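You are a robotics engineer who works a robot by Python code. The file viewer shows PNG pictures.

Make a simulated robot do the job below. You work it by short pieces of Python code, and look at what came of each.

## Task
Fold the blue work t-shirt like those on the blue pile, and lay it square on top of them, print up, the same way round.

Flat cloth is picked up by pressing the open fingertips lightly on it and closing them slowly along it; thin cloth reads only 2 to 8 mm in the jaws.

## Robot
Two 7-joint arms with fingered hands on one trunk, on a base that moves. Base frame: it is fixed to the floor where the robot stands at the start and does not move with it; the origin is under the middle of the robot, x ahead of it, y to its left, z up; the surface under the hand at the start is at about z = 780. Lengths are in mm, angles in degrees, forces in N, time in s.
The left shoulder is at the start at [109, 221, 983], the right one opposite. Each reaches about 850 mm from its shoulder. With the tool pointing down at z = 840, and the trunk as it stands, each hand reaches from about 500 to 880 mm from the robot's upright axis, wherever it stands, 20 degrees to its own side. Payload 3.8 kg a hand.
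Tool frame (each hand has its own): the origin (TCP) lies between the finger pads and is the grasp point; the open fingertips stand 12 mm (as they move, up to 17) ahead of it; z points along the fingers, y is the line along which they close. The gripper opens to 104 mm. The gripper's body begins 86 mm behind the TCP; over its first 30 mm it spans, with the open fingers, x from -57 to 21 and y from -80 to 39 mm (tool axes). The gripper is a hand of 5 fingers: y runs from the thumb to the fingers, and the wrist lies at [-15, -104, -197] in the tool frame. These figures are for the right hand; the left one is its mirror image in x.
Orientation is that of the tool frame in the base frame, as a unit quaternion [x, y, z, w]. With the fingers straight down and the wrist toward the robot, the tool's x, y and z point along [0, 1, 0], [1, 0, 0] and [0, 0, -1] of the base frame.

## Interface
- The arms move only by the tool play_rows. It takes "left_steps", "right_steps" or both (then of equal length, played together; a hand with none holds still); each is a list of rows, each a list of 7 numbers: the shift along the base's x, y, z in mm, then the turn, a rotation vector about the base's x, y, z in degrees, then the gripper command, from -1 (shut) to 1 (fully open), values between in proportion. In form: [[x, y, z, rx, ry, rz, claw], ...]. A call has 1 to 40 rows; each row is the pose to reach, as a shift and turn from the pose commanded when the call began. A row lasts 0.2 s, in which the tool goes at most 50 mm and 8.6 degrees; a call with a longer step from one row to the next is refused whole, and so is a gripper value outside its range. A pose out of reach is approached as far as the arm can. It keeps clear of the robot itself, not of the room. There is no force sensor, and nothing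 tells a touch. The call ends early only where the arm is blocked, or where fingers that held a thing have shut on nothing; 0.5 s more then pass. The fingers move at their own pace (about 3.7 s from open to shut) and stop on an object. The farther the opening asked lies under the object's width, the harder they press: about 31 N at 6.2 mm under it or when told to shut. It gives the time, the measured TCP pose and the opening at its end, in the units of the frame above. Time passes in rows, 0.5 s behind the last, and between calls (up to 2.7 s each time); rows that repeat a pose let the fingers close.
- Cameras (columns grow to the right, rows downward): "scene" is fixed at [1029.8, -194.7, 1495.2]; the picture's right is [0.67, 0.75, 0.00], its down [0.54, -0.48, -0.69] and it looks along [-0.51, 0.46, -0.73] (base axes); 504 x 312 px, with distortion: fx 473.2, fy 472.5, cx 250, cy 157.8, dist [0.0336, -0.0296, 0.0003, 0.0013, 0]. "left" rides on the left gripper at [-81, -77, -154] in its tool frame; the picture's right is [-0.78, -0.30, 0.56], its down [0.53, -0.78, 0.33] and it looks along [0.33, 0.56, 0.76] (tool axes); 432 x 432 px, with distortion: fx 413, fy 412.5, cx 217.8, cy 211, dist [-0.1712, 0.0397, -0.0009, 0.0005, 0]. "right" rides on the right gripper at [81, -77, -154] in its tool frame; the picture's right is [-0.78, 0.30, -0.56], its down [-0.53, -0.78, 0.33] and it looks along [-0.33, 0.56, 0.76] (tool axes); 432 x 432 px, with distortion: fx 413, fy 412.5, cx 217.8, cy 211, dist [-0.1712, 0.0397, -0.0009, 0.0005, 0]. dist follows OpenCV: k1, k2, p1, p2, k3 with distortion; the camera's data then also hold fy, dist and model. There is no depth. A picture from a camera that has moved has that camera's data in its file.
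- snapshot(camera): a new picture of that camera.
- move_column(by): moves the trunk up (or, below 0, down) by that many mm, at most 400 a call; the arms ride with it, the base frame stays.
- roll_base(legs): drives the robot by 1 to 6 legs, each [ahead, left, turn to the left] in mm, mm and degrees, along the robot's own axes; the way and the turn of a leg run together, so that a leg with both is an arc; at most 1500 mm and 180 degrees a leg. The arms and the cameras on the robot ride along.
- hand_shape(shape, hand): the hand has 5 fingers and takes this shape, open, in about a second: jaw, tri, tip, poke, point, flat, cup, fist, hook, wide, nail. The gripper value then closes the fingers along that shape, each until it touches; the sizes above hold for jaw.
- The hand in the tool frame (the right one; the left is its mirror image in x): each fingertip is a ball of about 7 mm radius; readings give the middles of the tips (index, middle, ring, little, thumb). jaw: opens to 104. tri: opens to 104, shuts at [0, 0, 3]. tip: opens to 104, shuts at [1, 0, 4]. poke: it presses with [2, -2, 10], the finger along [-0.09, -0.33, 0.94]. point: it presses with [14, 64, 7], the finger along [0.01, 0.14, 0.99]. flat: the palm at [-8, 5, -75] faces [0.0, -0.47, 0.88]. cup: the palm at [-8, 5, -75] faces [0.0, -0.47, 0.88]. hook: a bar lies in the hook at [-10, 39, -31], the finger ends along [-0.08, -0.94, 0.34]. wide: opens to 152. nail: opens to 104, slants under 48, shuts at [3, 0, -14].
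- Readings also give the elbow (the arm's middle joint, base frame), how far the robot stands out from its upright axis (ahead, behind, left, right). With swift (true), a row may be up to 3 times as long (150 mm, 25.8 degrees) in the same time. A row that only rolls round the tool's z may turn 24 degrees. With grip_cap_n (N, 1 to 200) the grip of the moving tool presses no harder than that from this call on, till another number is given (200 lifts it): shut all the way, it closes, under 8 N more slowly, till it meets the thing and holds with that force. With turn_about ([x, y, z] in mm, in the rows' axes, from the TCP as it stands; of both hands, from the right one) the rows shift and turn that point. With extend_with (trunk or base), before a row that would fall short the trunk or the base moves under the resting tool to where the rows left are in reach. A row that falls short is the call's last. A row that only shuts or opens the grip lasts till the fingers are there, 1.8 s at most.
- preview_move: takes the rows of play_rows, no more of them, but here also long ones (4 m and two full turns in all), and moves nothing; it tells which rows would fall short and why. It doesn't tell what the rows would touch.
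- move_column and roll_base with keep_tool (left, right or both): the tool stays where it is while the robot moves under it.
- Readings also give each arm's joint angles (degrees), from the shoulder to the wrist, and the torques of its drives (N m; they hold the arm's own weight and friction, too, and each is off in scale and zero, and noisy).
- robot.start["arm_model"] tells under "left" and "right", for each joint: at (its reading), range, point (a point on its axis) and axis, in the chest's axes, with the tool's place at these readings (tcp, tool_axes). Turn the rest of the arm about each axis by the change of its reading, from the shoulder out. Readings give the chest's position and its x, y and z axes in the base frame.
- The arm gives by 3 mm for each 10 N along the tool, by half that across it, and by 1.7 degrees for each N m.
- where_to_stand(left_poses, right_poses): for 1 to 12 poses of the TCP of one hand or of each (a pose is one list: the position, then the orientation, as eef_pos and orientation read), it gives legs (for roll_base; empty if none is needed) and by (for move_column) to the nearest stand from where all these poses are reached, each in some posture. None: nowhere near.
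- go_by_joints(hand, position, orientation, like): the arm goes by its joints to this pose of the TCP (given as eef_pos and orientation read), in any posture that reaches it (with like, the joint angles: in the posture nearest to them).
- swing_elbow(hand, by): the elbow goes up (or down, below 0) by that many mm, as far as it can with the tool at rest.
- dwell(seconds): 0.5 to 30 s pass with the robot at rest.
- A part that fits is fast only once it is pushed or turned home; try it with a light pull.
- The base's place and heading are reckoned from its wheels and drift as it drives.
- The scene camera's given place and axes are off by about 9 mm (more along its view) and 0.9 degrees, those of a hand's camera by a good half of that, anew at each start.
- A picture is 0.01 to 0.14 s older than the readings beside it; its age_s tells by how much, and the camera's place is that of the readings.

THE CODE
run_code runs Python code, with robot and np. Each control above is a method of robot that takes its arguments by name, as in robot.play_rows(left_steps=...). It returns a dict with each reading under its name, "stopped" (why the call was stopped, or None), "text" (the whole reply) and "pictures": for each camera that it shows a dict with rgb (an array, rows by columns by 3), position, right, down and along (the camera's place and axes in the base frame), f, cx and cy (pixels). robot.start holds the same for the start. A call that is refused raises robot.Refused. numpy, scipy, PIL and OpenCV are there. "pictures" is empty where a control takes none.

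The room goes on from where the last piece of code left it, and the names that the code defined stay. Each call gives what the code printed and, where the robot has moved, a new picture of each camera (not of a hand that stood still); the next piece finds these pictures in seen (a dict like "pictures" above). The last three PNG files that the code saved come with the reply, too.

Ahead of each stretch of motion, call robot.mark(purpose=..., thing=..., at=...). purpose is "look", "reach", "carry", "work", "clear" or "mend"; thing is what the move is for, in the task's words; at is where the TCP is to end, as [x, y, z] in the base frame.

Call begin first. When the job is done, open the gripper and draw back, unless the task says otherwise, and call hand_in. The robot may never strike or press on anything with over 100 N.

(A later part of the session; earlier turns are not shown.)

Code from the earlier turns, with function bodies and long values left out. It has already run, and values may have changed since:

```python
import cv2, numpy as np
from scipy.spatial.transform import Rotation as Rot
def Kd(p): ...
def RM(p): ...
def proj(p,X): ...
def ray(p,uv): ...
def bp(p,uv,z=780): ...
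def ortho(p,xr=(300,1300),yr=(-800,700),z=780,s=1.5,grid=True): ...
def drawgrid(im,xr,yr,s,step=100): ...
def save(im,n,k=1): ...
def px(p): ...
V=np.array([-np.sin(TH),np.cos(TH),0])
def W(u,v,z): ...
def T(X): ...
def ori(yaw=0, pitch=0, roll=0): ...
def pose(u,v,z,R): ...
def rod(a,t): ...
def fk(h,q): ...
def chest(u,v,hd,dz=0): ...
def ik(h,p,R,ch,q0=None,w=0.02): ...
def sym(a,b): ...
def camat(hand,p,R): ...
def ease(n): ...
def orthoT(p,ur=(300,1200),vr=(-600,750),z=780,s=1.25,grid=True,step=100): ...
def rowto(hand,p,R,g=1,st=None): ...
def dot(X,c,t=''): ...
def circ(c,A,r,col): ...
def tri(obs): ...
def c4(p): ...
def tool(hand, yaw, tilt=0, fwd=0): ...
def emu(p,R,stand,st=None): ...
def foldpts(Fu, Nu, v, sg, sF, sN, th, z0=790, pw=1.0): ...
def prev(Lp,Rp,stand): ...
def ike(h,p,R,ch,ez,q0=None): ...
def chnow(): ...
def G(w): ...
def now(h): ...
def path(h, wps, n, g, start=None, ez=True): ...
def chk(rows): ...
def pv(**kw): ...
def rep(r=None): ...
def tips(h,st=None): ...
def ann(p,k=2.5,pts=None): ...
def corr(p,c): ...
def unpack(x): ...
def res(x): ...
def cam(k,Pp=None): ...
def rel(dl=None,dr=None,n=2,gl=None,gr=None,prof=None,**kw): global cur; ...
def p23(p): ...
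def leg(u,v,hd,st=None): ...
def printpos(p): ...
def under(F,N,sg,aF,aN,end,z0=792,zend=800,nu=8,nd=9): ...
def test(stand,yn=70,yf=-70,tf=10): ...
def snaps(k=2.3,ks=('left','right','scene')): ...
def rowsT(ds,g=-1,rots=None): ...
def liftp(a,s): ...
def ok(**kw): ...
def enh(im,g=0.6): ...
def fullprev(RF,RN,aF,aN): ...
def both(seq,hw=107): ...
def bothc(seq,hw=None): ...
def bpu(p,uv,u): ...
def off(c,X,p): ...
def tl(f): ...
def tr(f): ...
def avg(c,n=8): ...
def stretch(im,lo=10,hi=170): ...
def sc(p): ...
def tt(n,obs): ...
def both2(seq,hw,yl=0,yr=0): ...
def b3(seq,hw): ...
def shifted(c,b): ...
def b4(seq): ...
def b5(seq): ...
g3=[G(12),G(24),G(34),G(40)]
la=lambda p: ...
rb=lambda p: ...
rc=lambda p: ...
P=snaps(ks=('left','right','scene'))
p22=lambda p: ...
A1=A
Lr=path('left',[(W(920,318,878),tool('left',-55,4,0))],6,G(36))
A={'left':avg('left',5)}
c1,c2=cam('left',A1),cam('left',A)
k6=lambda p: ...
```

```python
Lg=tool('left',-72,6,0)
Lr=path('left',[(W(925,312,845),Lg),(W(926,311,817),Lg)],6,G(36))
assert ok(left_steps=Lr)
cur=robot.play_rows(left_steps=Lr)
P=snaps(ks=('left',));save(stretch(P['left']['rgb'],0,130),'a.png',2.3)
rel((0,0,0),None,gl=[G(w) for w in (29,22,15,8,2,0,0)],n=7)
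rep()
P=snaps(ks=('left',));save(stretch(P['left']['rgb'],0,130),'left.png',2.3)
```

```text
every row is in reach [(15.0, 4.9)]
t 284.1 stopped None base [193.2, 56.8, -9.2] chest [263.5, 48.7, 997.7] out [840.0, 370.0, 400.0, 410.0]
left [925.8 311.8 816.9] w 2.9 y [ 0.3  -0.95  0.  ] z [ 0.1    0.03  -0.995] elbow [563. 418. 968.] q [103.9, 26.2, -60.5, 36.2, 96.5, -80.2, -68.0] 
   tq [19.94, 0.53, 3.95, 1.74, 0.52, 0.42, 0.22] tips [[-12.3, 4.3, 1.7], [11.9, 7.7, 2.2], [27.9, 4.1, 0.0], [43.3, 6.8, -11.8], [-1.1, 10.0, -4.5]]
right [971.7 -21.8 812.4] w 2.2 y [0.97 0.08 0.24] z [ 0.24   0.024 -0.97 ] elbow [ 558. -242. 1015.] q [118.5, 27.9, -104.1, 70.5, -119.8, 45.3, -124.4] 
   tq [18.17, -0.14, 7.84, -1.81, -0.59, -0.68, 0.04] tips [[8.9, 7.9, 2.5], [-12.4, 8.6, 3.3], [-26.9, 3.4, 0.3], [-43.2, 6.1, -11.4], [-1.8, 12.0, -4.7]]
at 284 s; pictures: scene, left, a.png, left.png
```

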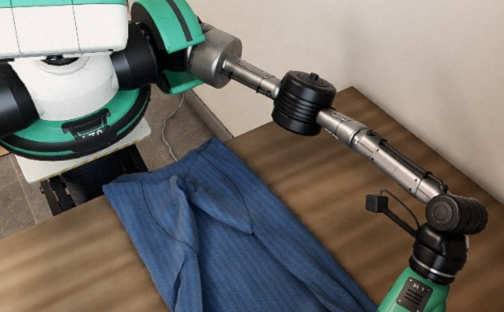

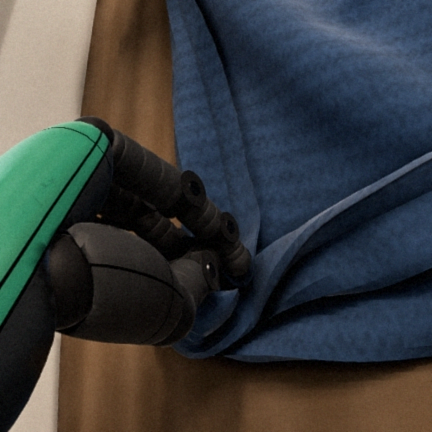

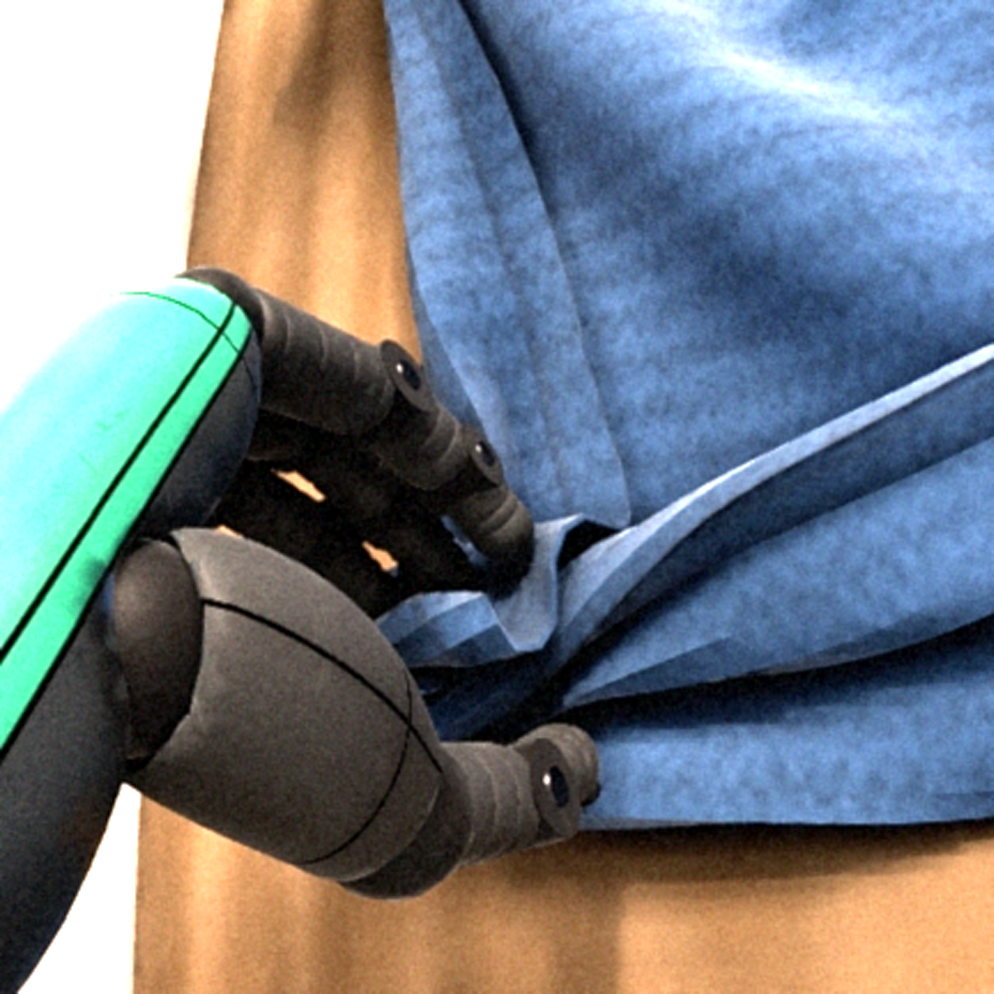

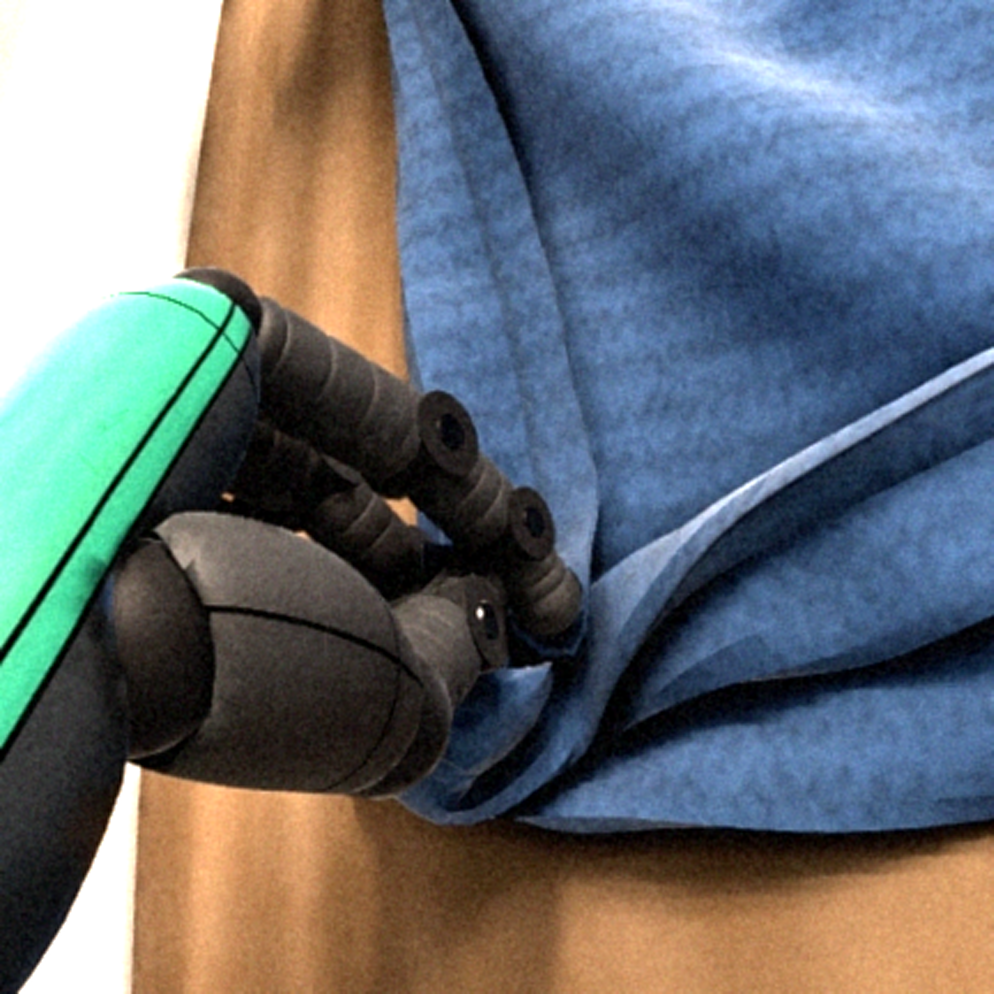

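```python
Lr=path('left',[(W(945,325,860),tool('left',-58,8,0))],5,-1)
assert ok(left_steps=Lr)
cur=robot.play_rows(left_steps=Lr)
rep()
P=snaps(ks=('left',));save(stretch(P['left']['rgb'],0,130),'left.png',2.3)
```

```text
every row is in reach [(12.0, 3.6)]
t 288.8 stopped None base [193.2, 56.8, -9.2] chest [263.6, 48.9, 997.7] out [840.0, 370.0, 410.0, 410.0]
left [944.7 324.9 859.9] w 0.7 y [ 0.53 -0.85 -0.  ] z [ 0.119  0.075 -0.99 ] elbow [558. 430. 983.] q [107.1, 28.7, -61.5, 41.6, 90.4, -75.2, -51.4] 
   tq [20.05, 0.41, 4.33, 1.4, 0.35, 0.47, 0.21] tips [[-7.1, 7.3, 3.1], [12.8, 7.9, 3.8], [27.9, 1.1, -0.7], [43.2, 3.6, -12.0], [1.0, 10.3, -5.2]]
right [972.1 -21.8 812.5] w 2.2 y [0.97 0.08 0.24] z [ 0.24   0.024 -0.97 ] elbow [ 558. -242. 1015.] q [118.5, 27.9, -104.1, 70.5, -119.8, 45.3, -124.4] 
   tq [18.26, -0.28, 7.88, -2.06, -0.59, -0.62, 0.01] tips [[8.9, 7.9, 2.5], [-12.4, 8.6, 3.3], [-26.9, 3.4, 0.3], [-43.2, 6.1, -11.4], [-1.8, 12.0, -4.7]]
at 289 s; pictures: scene, left, left.png
```

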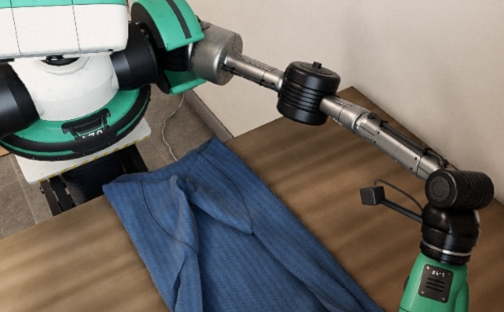

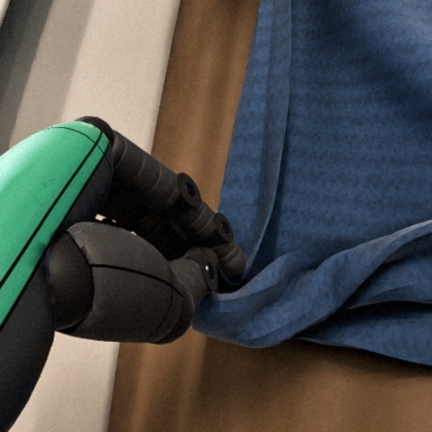

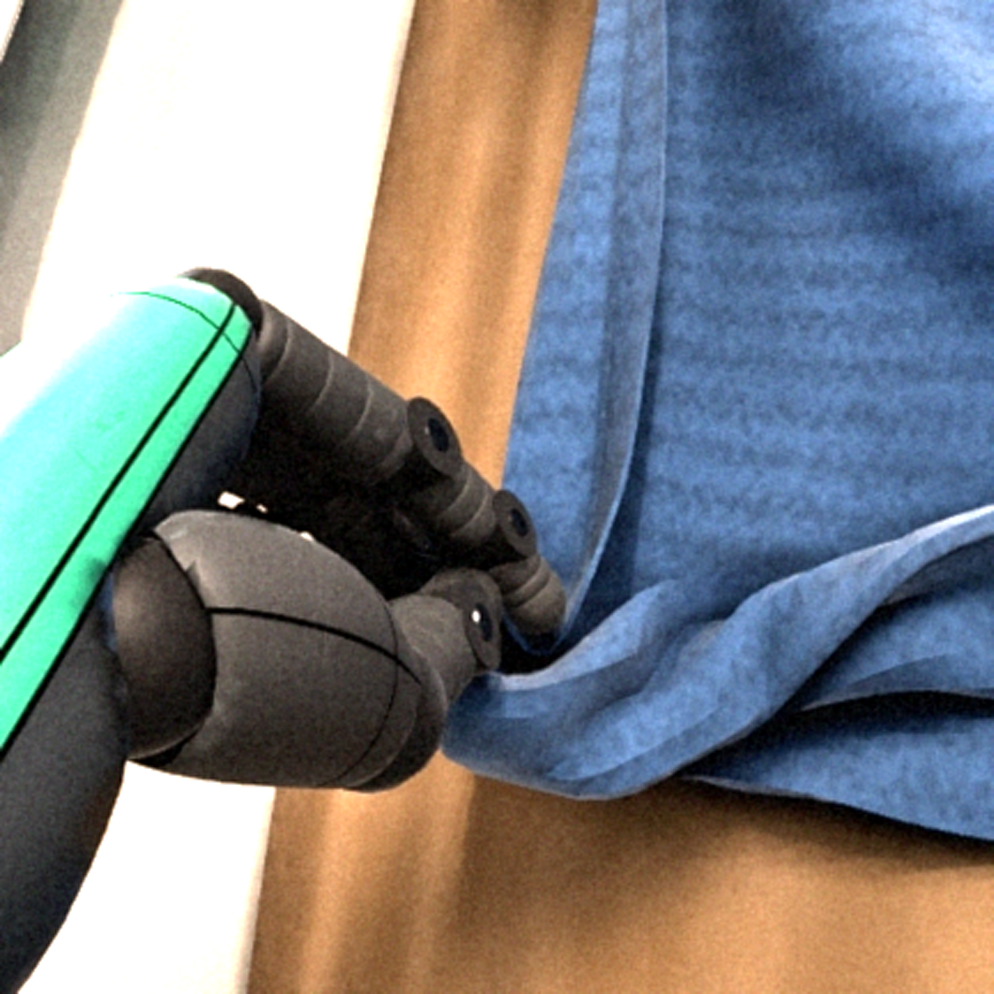

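```python
Lr=path('left',[(W(975,365,872),tool('left',-40,8,8)),(W(992,398,850),tool('left',-25,6,14))],8,-1)
Rr_=path('right',[(W(992,-14,848),tool('right',5,0,18))],8,-1)
assert ok(left_steps=Lr,right_steps=Rr_)
cur=robot.play_rows(left_steps=Lr,right_steps=Rr_)
rep()
P=snaps(ks=('left','right','scene'))
save(np.hstack([stretch(P[k]['rgb'],0,130) for k in('left','right')]),'a.png',2.2)
```

```text
every row is in reach [(14.0, 5.3), (6.0, 0.6)]
t 294.1 stopped None base [193.2, 56.8, -9.2] chest [263.2, 48.8, 998.2] out [860.0, 370.0, 450.0, 400.0]
left [991.8 396.4 850.1] w 0.7 y [ 0.87 -0.43  0.24] z [ 0.261 -0.015 -0.965] elbow [532. 475. 959.] q [101.1, 38.9, -62.2, 50.7, 82.4, -51.9, -22.7] 
   tq [18.48, 4.35, 5.32, 0.4, -0.65, 1.16, 0.12] tips [[-7.1, 7.3, 3.1], [12.4, 8.6, 3.8], [27.9, 1.1, -0.7], [43.2, 3.6, -12.0], [1.0, 10.3, -5.2]]
right [991.  -13.3 847.6] w 2.2 y [0.95 0.08 0.31] z [ 0.308  0.023 -0.951] elbow [ 563. -229. 1024.] q [119.9, 25.3, -103.0, 66.6, -120.7, 44.4, -125.4] 
   tq [18.6, 2.03, 6.89, -3.85, -0.97, -0.37, -0.04] tips [[8.9, 7.9, 2.5], [-12.4, 8.6, 3.3], [-26.9, 3.4, 0.3], [-43.2, 6.1, -11.4], [-1.8, 12.0, -4.7]]
at 295 s; pictures: scene, right, left, right.png, scene.png, a.png
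```

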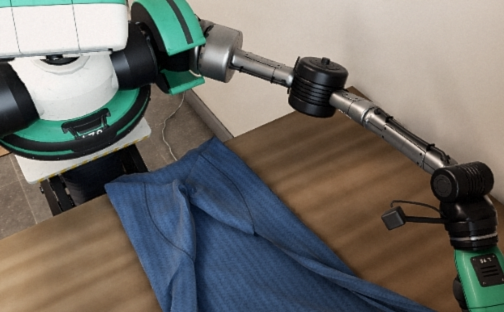

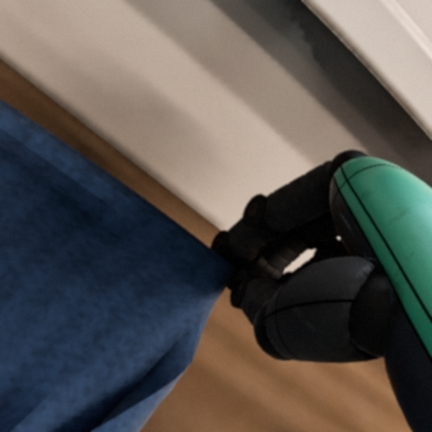

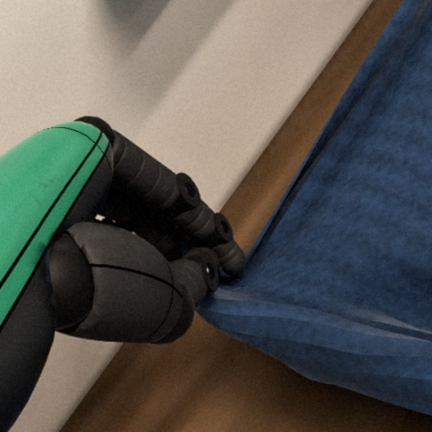

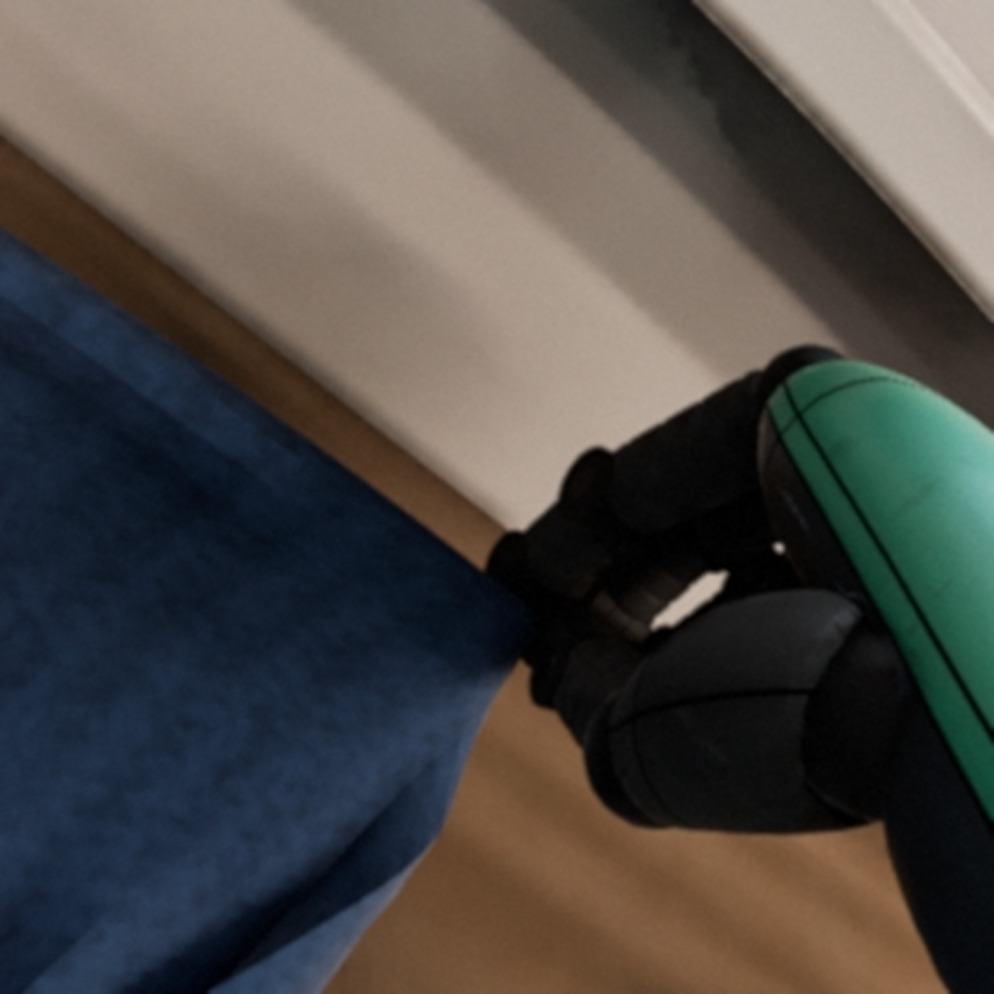

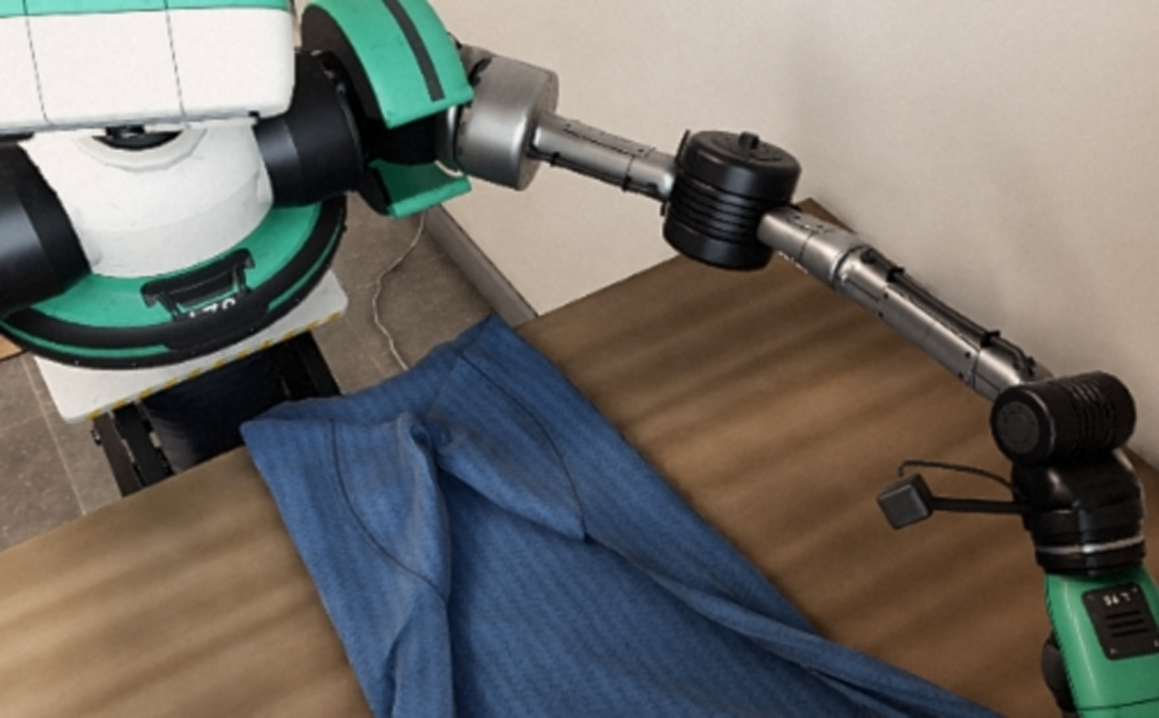

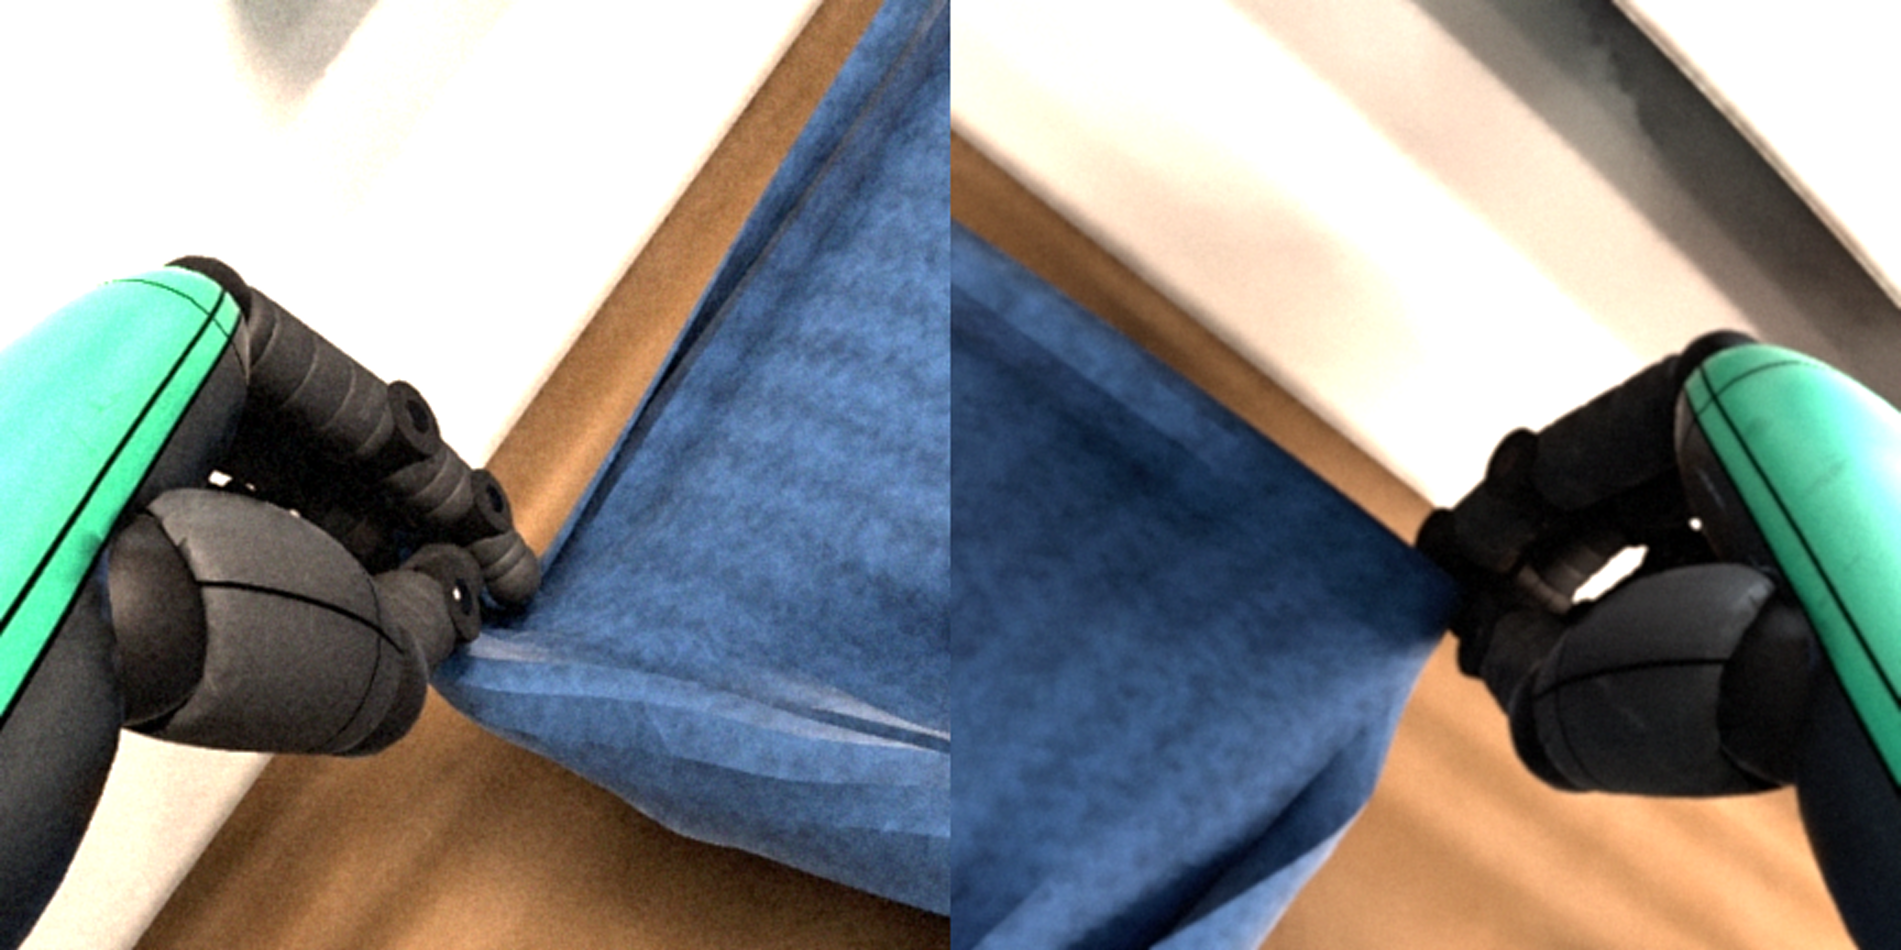

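```python
Lr=path('left',[(W(1010,392,806),tool('left',-22,4,16))],5,-1)
Rr_=path('right',[(W(1006,-9,806),tool('right',5,0,18))],5,-1)
assert ok(left_steps=Lr,right_steps=Rr_)
cur=robot.play_rows(left_steps=Lr,right_steps=Rr_)
robot.mark(purpose='clear',thing='blue work t-shirt, hem corners',at=[float(x) for x in W(880,400,930)])
rel((6,2,4),(6,-2,4),gl=g3,gr=g3,n=4)
Lr=path('left',[(W(1005,396,850),tool('left',-24,4,14)),(W(880,400,935),tool('left',-35,0,0))],9,G(40))
Rr_=path('right',[(W(1000,-14,850),tool('right',5,0,15)),(W(850,-30,950),tool('right',10,0,0))],9,G(40))
assert ok(left_steps=Lr,right_steps=Rr_)
cur=robot.play_rows(left_steps=Lr,right_steps=Rr_)
rep()
A={'scene':avg('scene',2),'left':avg('left',4),'right':avg('right',4)}
o=[orthoT(cam(k,A),(600,1100),(-70,450),z=788,s=0.8,step=50) for k in ('scene','left','right')]
save(stretch(np.hstack(o),0,150),'a.png')
save(np.hstack([stretch(A[k]['f32'],0,140) for k in('left','right')]),'b.png',2.2)
```

```text
every row is in reach [(12.0, 0.9), (11.0, 0.1)]
every row is in reach [(26.0, 3.1), (31.0, 2.7)]
t 303.6 stopped None base [193.2, 56.8, -9.2] chest [261.6, 49.1, 1002.6] out [770.0, 370.0, 490.0, 450.0]
left [880.9 400.  934.4] w 38.9 y [ 0.82 -0.57 -0.  ] z [-0.006 -0.002 -1.   ] elbow [ 504.  508. 1000.] q [108.9, 47.2, -60.2, 63.0, 88.9, -80.9, -20.5] 
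   tq [17.71, 0.32, 5.99, 0.65, 0.26, 0.72, 0.15] tips [[-5.4, 26.7, 4.5], [11.8, 27.7, 4.5], [28.4, 28.5, 0.2], [41.5, 29.9, -12.5], [0.1, -28.0, 3.2]]
right [850.3 -30.5 949.2] w 40.3 y [ 0.98  0.18 -0.  ] z [-0.004  0.008 -1.   ] elbow [ 517. -288. 1081.] q [132.2, 38.3, -94.7, 86.3, -96.2, 71.1, -139.3] 
   tq [15.45, -1.59, 8.44, -2.43, -0.36, -0.7, 0.04] tips [[6.1, 27.4, 2.8], [-10.8, 27.1, 3.4], [-28.1, 27.2, 0.1], [-42.1, 30.5, -12.6], [0.1, -27.9, 2.8]]
at 304 s; pictures: scene, right, left, a.png, b.png
```

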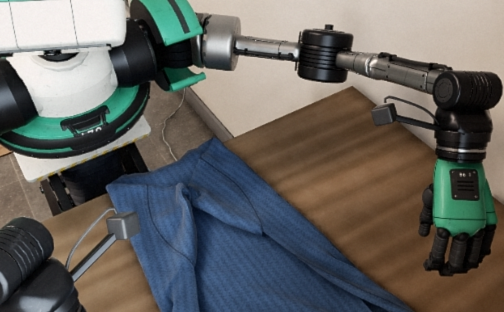

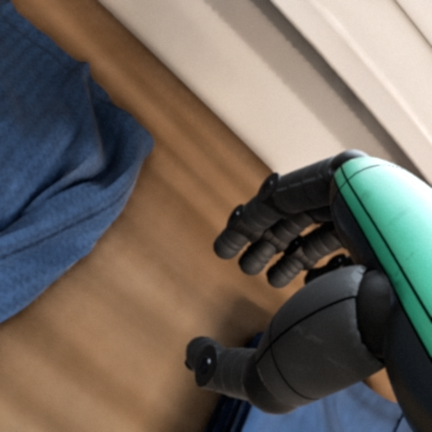

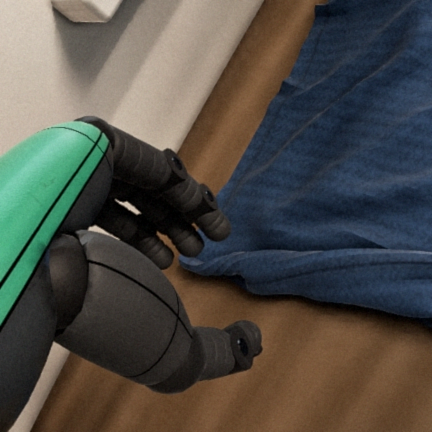

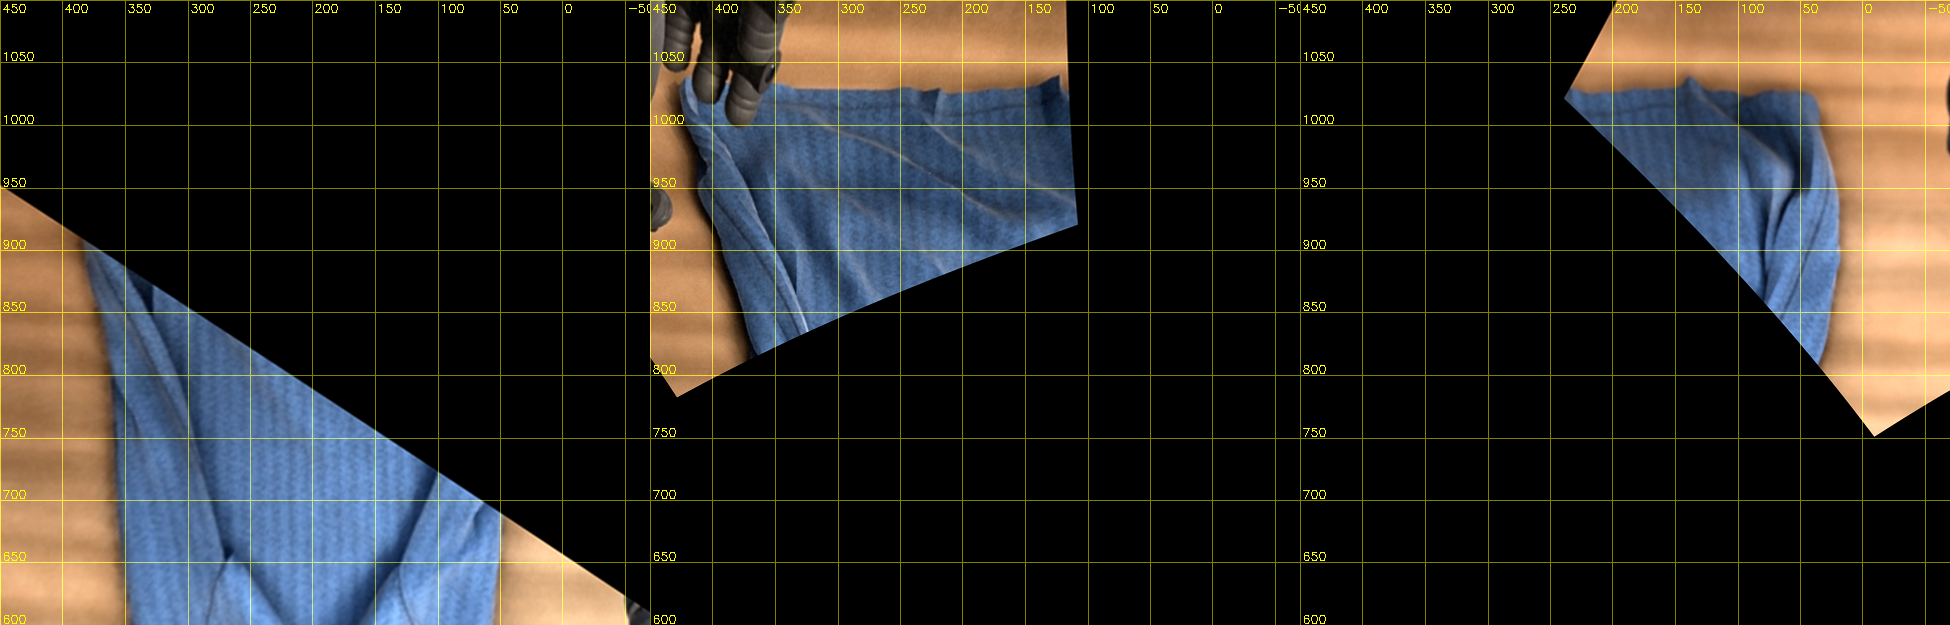

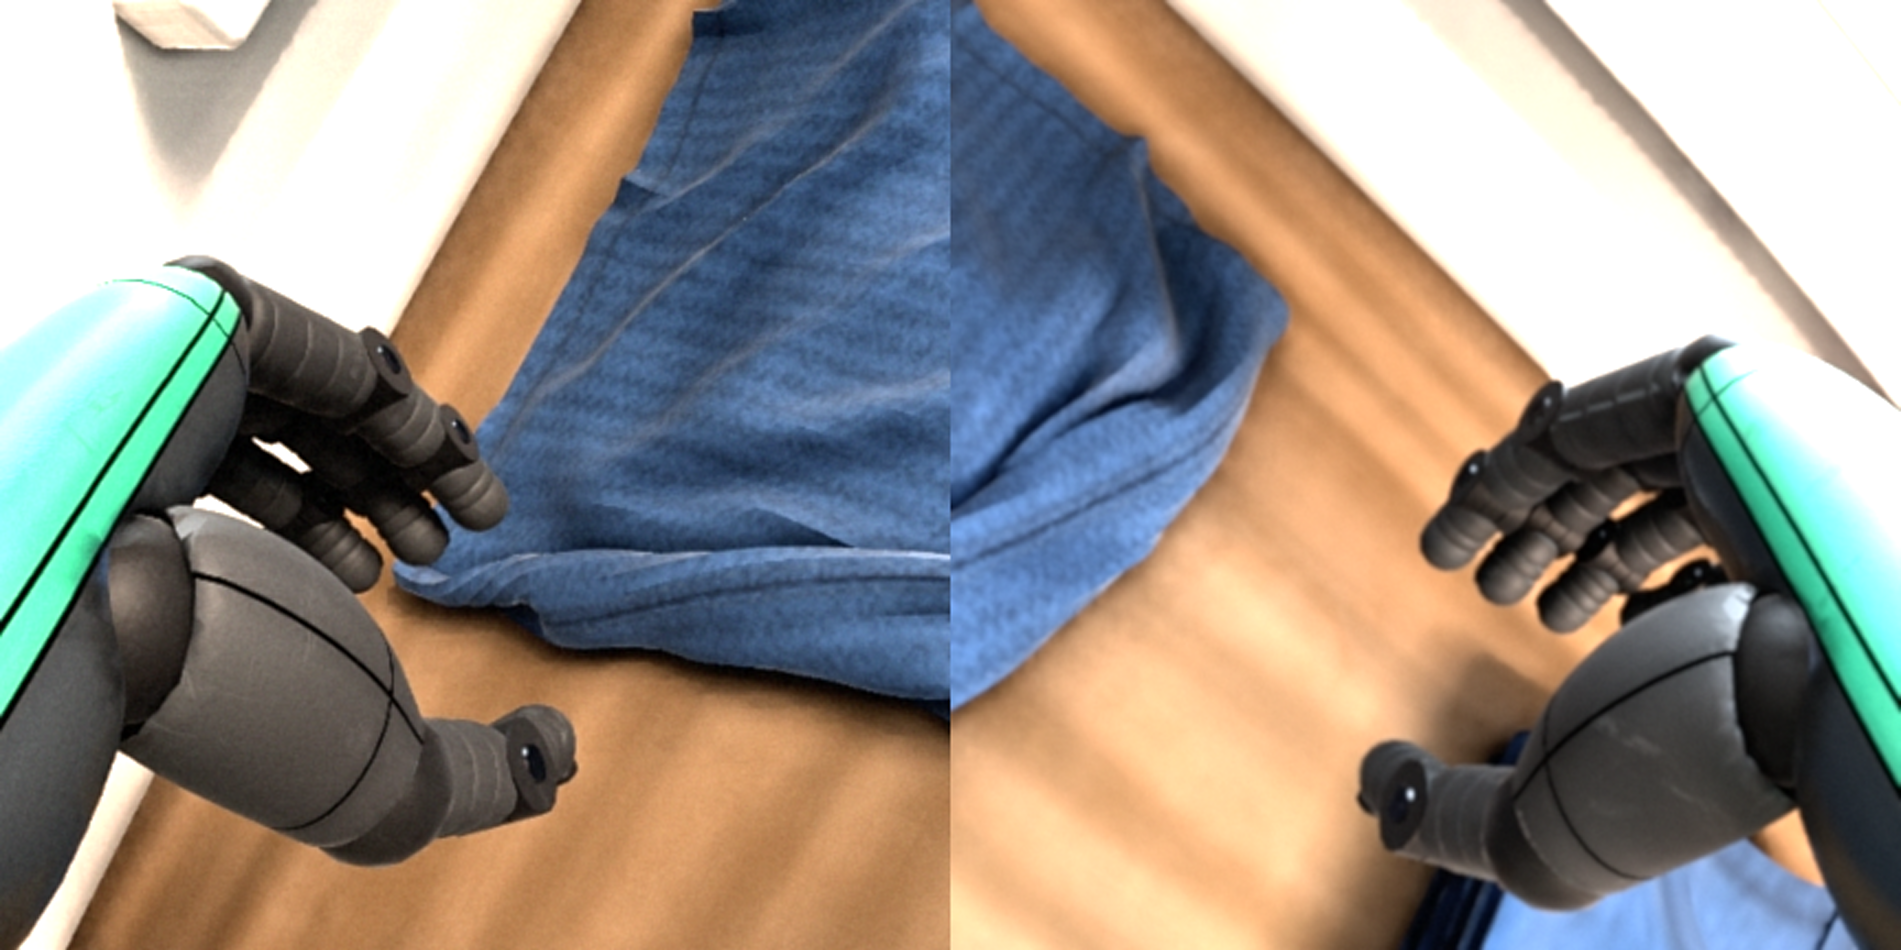

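```python
st=(176.7,87,0)
def lean(R,a): return Rot.from_rotvec(-np.radians(a)*V)*R
for ln in (0,6):
  Lp=[(W(885,365,870),lean(tool('left',-68),ln)),(W(885,365,798),lean(tool('left',-68),ln)),(W(885,320,860),lean(tool('left',-78),ln)),(W(885,235,812),lean(tool('left',-85),ln))]
  print('L',ln,prev(Lp,None,st)[:250])
  for y in (-75,-60,-50):
    Rp=[(W(885,45,870),lean(tool('right',y),ln)),(W(885,45,798),lean(tool('right',y),ln)),(W(885,90,860),lean(tool('right',y+5),ln)),(W(885,165,812),lean(tool('right',y+15),ln))]
    print('R',ln,y,prev(None,Rp,st)[:250])
  Lp=[(W(885,45,870),lean(tool('left',-85),ln)),(W(885,45,798),lean(tool('left',-85),ln)),(W(885,165,812),lean(tool('left',-75),ln))]
  print('L on right side',ln,prev(Lp,None,st)[:250])
```

```text
L 0 every row is in reach
R 0 -75 right hand would fall short: row 1, 3, 4 (row 1: joint 2 at its end (1 is at the shoulder); short by 3.0 mm and 2.0 degrees; no clear posture reaches the last pose from here; it does with the base 71.0 mm ahead and 71.0 to the lef
R 0 -60 right hand would fall short: row 4 (row 4: joint 2 at its end (1 is at the shoulder); short by 23.0 mm and 2.0 degrees; the last pose is in reach with the trunk moved by -50.0 mm; with extend_with the robot looks for a place from 
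R 0 -50 every row is in reach
L on right side 0 left hand would fall short: row 1, 2 (row 1: the arm is stretched; short by 17.0 mm and 2.0 degrees; another posture of the arm reaches the last pose; with extend_with the robot looks for a place from which the rows are in reach)
L 6 every row is in reach
R 6 -75 right hand would fall short: row 4 (row 4: joint 2 at its end (1 is at the shoulder); short by 68.0 mm and 7.0 degrees; no clear posture reaches the last pose from here; it does with the base 100.0 mm ahead and 0.0 to the left; it
R 6 -60 every row is in reach
R 6 -50 every row is in reach
L on right side 6 every row is in reach
at 304 s; pictures: scene
```

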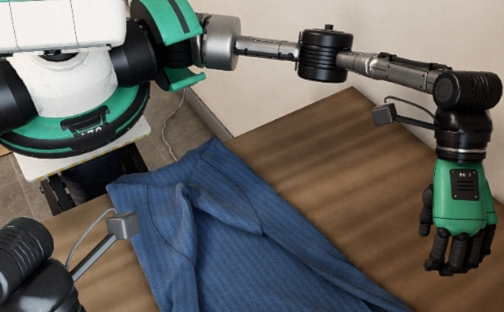

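```python
A1=A
robot.mark(purpose='reach',thing='blue work t-shirt, left flap',at=[float(x) for x in W(895,368,799)])
Lg=lean(tool('left',-70),3)
Lr=path('left',[(W(892,368,858),Lg)],6,G(40))
assert ok(left_steps=Lr)
cur=robot.play_rows(left_steps=Lr)
rep()
A={'left':avg('left',4),'scene':avg('scene',3)}
save(stretch(A['left']['f32'],0,130),'left.png',2.3)
o=[orthoT(cam('left',AA),(780,1060),(250,450),z=z,s=0.45,step=25) for AA,z in ((A1,800),(A,800))]+[orthoT(cam('scene',A),(780,1060),(250,450),z=800,s=0.45,step=25)]
save(stretch(np.hstack(o),0,130),'a.png')
```

```text
every row is in reach [(17.0, 7.2)]
t 305.4 stopped None base [193.2, 56.8, -9.2] chest [261.1, 49.2, 1002.7] out [780.0, 370.0, 440.0, 450.0]
left [890.8 367.4 858.3] w 38.9 y [ 0.34 -0.94  0.02] z [ 0.052 -0.003 -0.999] elbow [539. 462. 977.] q [103.3, 35.7, -56.6, 44.0, 98.0, -87.1, -64.0] 
   tq [19.13, 0.9, 4.93, 1.76, 0.63, 0.56, 0.2] tips [[-5.4, 26.7, 4.5], [11.8, 27.7, 4.5], [28.4, 28.5, 0.2], [41.5, 29.9, -12.5], [0.1, -28.0, 3.2]]
right [850.2 -29.9 950. ] w 40.3 y [ 0.98  0.18 -0.  ] z [-0.004  0.008 -1.   ] elbow [ 517. -287. 1081.] q [132.2, 38.1, -94.6, 86.1, -96.1, 71.2, -139.3] 
   tq [15.01, -1.19, 8.08, -2.2, -0.47, -0.84, 0.01] tips [[6.1, 27.4, 2.8], [-10.8, 27.1, 3.4], [-28.1, 27.2, 0.1], [-42.1, 30.5, -12.6], [0.1, -27.9, 2.8]]
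at 305 s; pictures: scene, left, left.png, a.png
```

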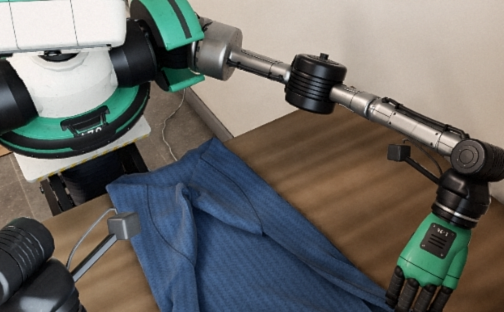

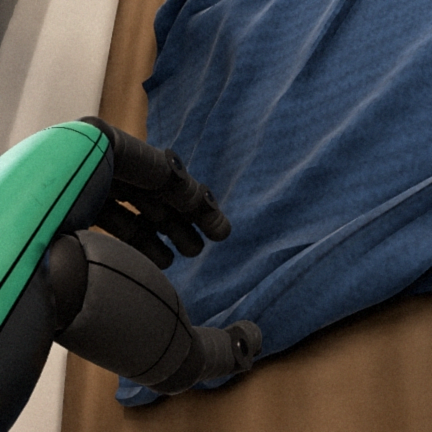

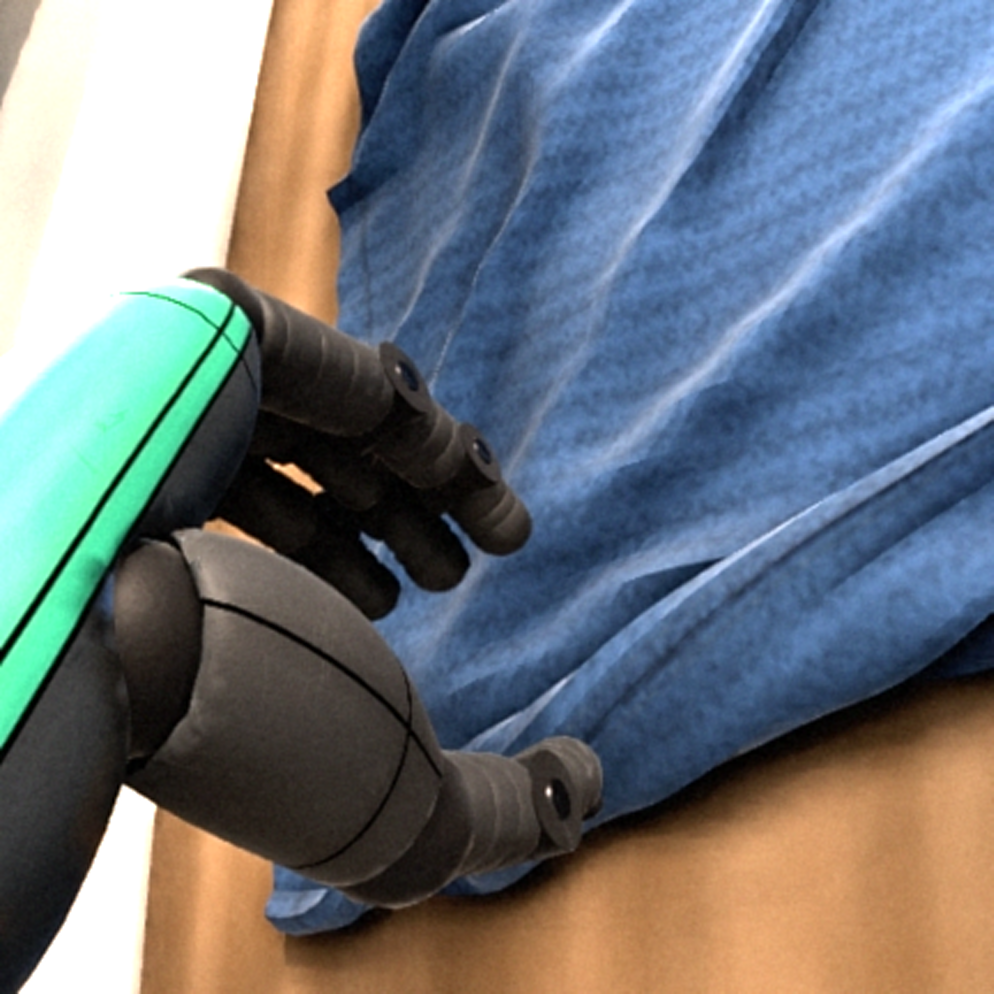

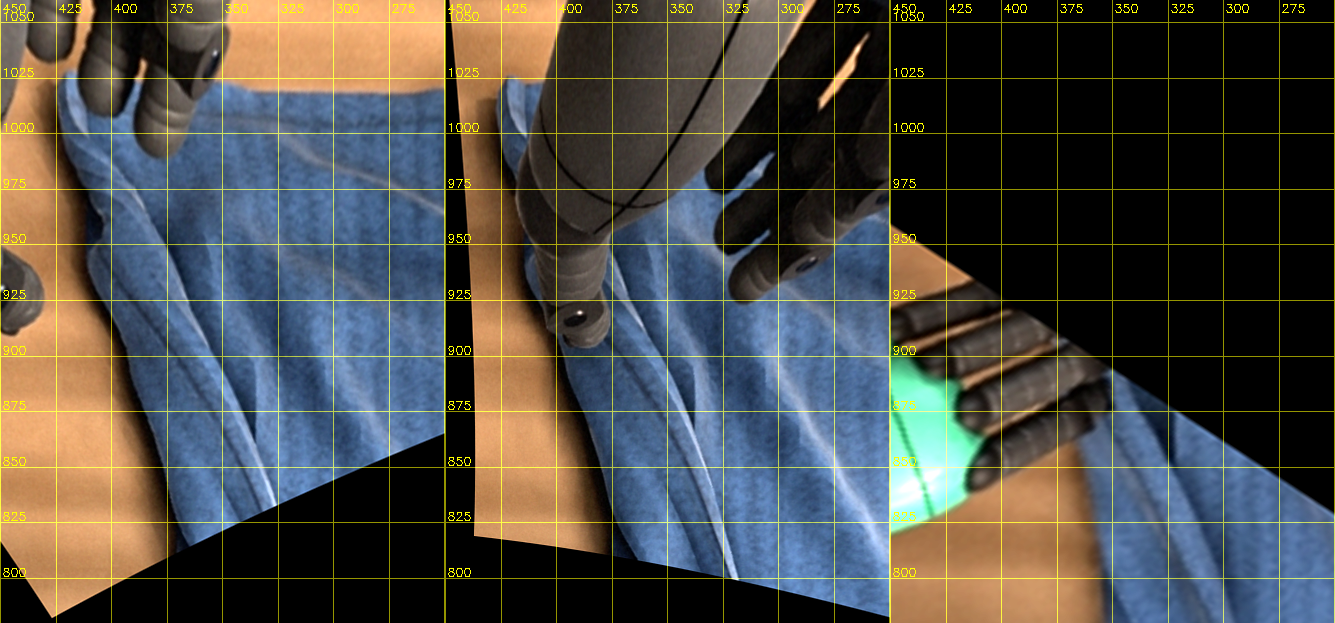

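```python
Lr=path('left',[(W(900,364,825),Lg),(W(900,364,797.5),Lg)],5,G(36))
assert ok(left_steps=Lr)
cur=robot.play_rows(left_steps=Lr)
rep();print(T(tips('left')).round(1))
P=snaps(ks=('left',));save(stretch(P['left']['rgb'],0,130),'a.png',2.3)
rel((0,0,0),None,gl=[G(w) for w in (29,22,15,8,2,0,0)],n=7)
rep()
P=snaps(ks=('left',));save(stretch(P['left']['rgb'],0,130),'left.png',2.3)
```

```text
every row is in reach [(15.0, 0.1)]
t 307.0 stopped None base [193.2, 56.8, -9.2] chest [263.9, 48.8, 996.6] out [780.0, 370.0, 430.0, 450.0]
left [900.7 364.3 798.1] w 34.9 y [ 0.34 -0.94  0.02] z [ 0.053 -0.005 -0.999] elbow [542. 459. 951.] q [99.9, 35.1, -59.4, 42.5, 100.0, -81.8, -67.5] 
   tq [18.68, 1.81, 4.6, 1.57, 0.59, 0.4, 0.22] tips [[-6.3, 24.8, 4.1], [10.7, 25.4, 4.4], [28.1, 26.0, -0.6], [42.6, 26.8, -11.4], [0.3, -24.9, 3.3]]
right [850.2 -29.9 949.9] w 40.3 y [ 0.98  0.18 -0.  ] z [-0.004  0.008 -1.   ] elbow [ 517. -287. 1081.] q [134.5, 38.1, -95.9, 86.2, -94.7, 71.1, -139.3] 
   tq [14.95, -1.4, 7.66, -2.06, -0.52, -0.75, 0.07] tips [[6.1, 27.4, 2.8], [-10.8, 27.1, 3.4], [-28.1, 27.2, 0.1], [-42.1, 30.5, -12.6], [0.1, -27.9, 2.8]]
[[903.4 338.9 794.3]
 [919.6 344.1 794.8]
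 [935.8 349.4 800.6]
 [949.2 353.7 812.1]
 [892.7 387.8 794.3]]
t 309.2 stopped None base [193.2, 56.8, -9.2] chest [264.0, 48.8, 996.5] out [780.0, 370.0, 430.0, 450.0]
left [900.8 364.4 798.2] w 8.3 y [ 0.34 -0.94  0.02] z [ 0.053 -0.005 -0.999] elbow [542. 459. 951.] q [100.0, 35.1, -59.4, 42.5, 100.0, -81.9, -67.5] 
   tq [18.74, 1.68, 4.47, 1.89, 0.56, 0.37, 0.25] tips [[-11.8, 13.0, 3.8], [11.3, 11.3, 2.5], [27.8, 7.7, 0.4], [42.6, 9.7, -11.8], [-5.3, -1.2, -1.2]]
right [850.3 -29.9 949.8] w 40.3 y [ 0.98  0.18 -0.  ] z [-0.004  0.008 -1.   ] elbow [ 517. -287. 1081.] q [134.5, 38.1, -95.9, 86.2, -94.7, 71.1, -139.3] 
   tq [15.23, -1.13, 8.15, -2.79, -0.47, -0.79, 0.05] tips [[6.1, 27.4, 2.8], [-10.8, 27.1, 3.4], [-28.1, 27.2, 0.1], [-42.1, 30.5, -12.6], [0.1, -27.9, 2.8]]
at 309 s; pictures: scene, left, a.png, left.png
```

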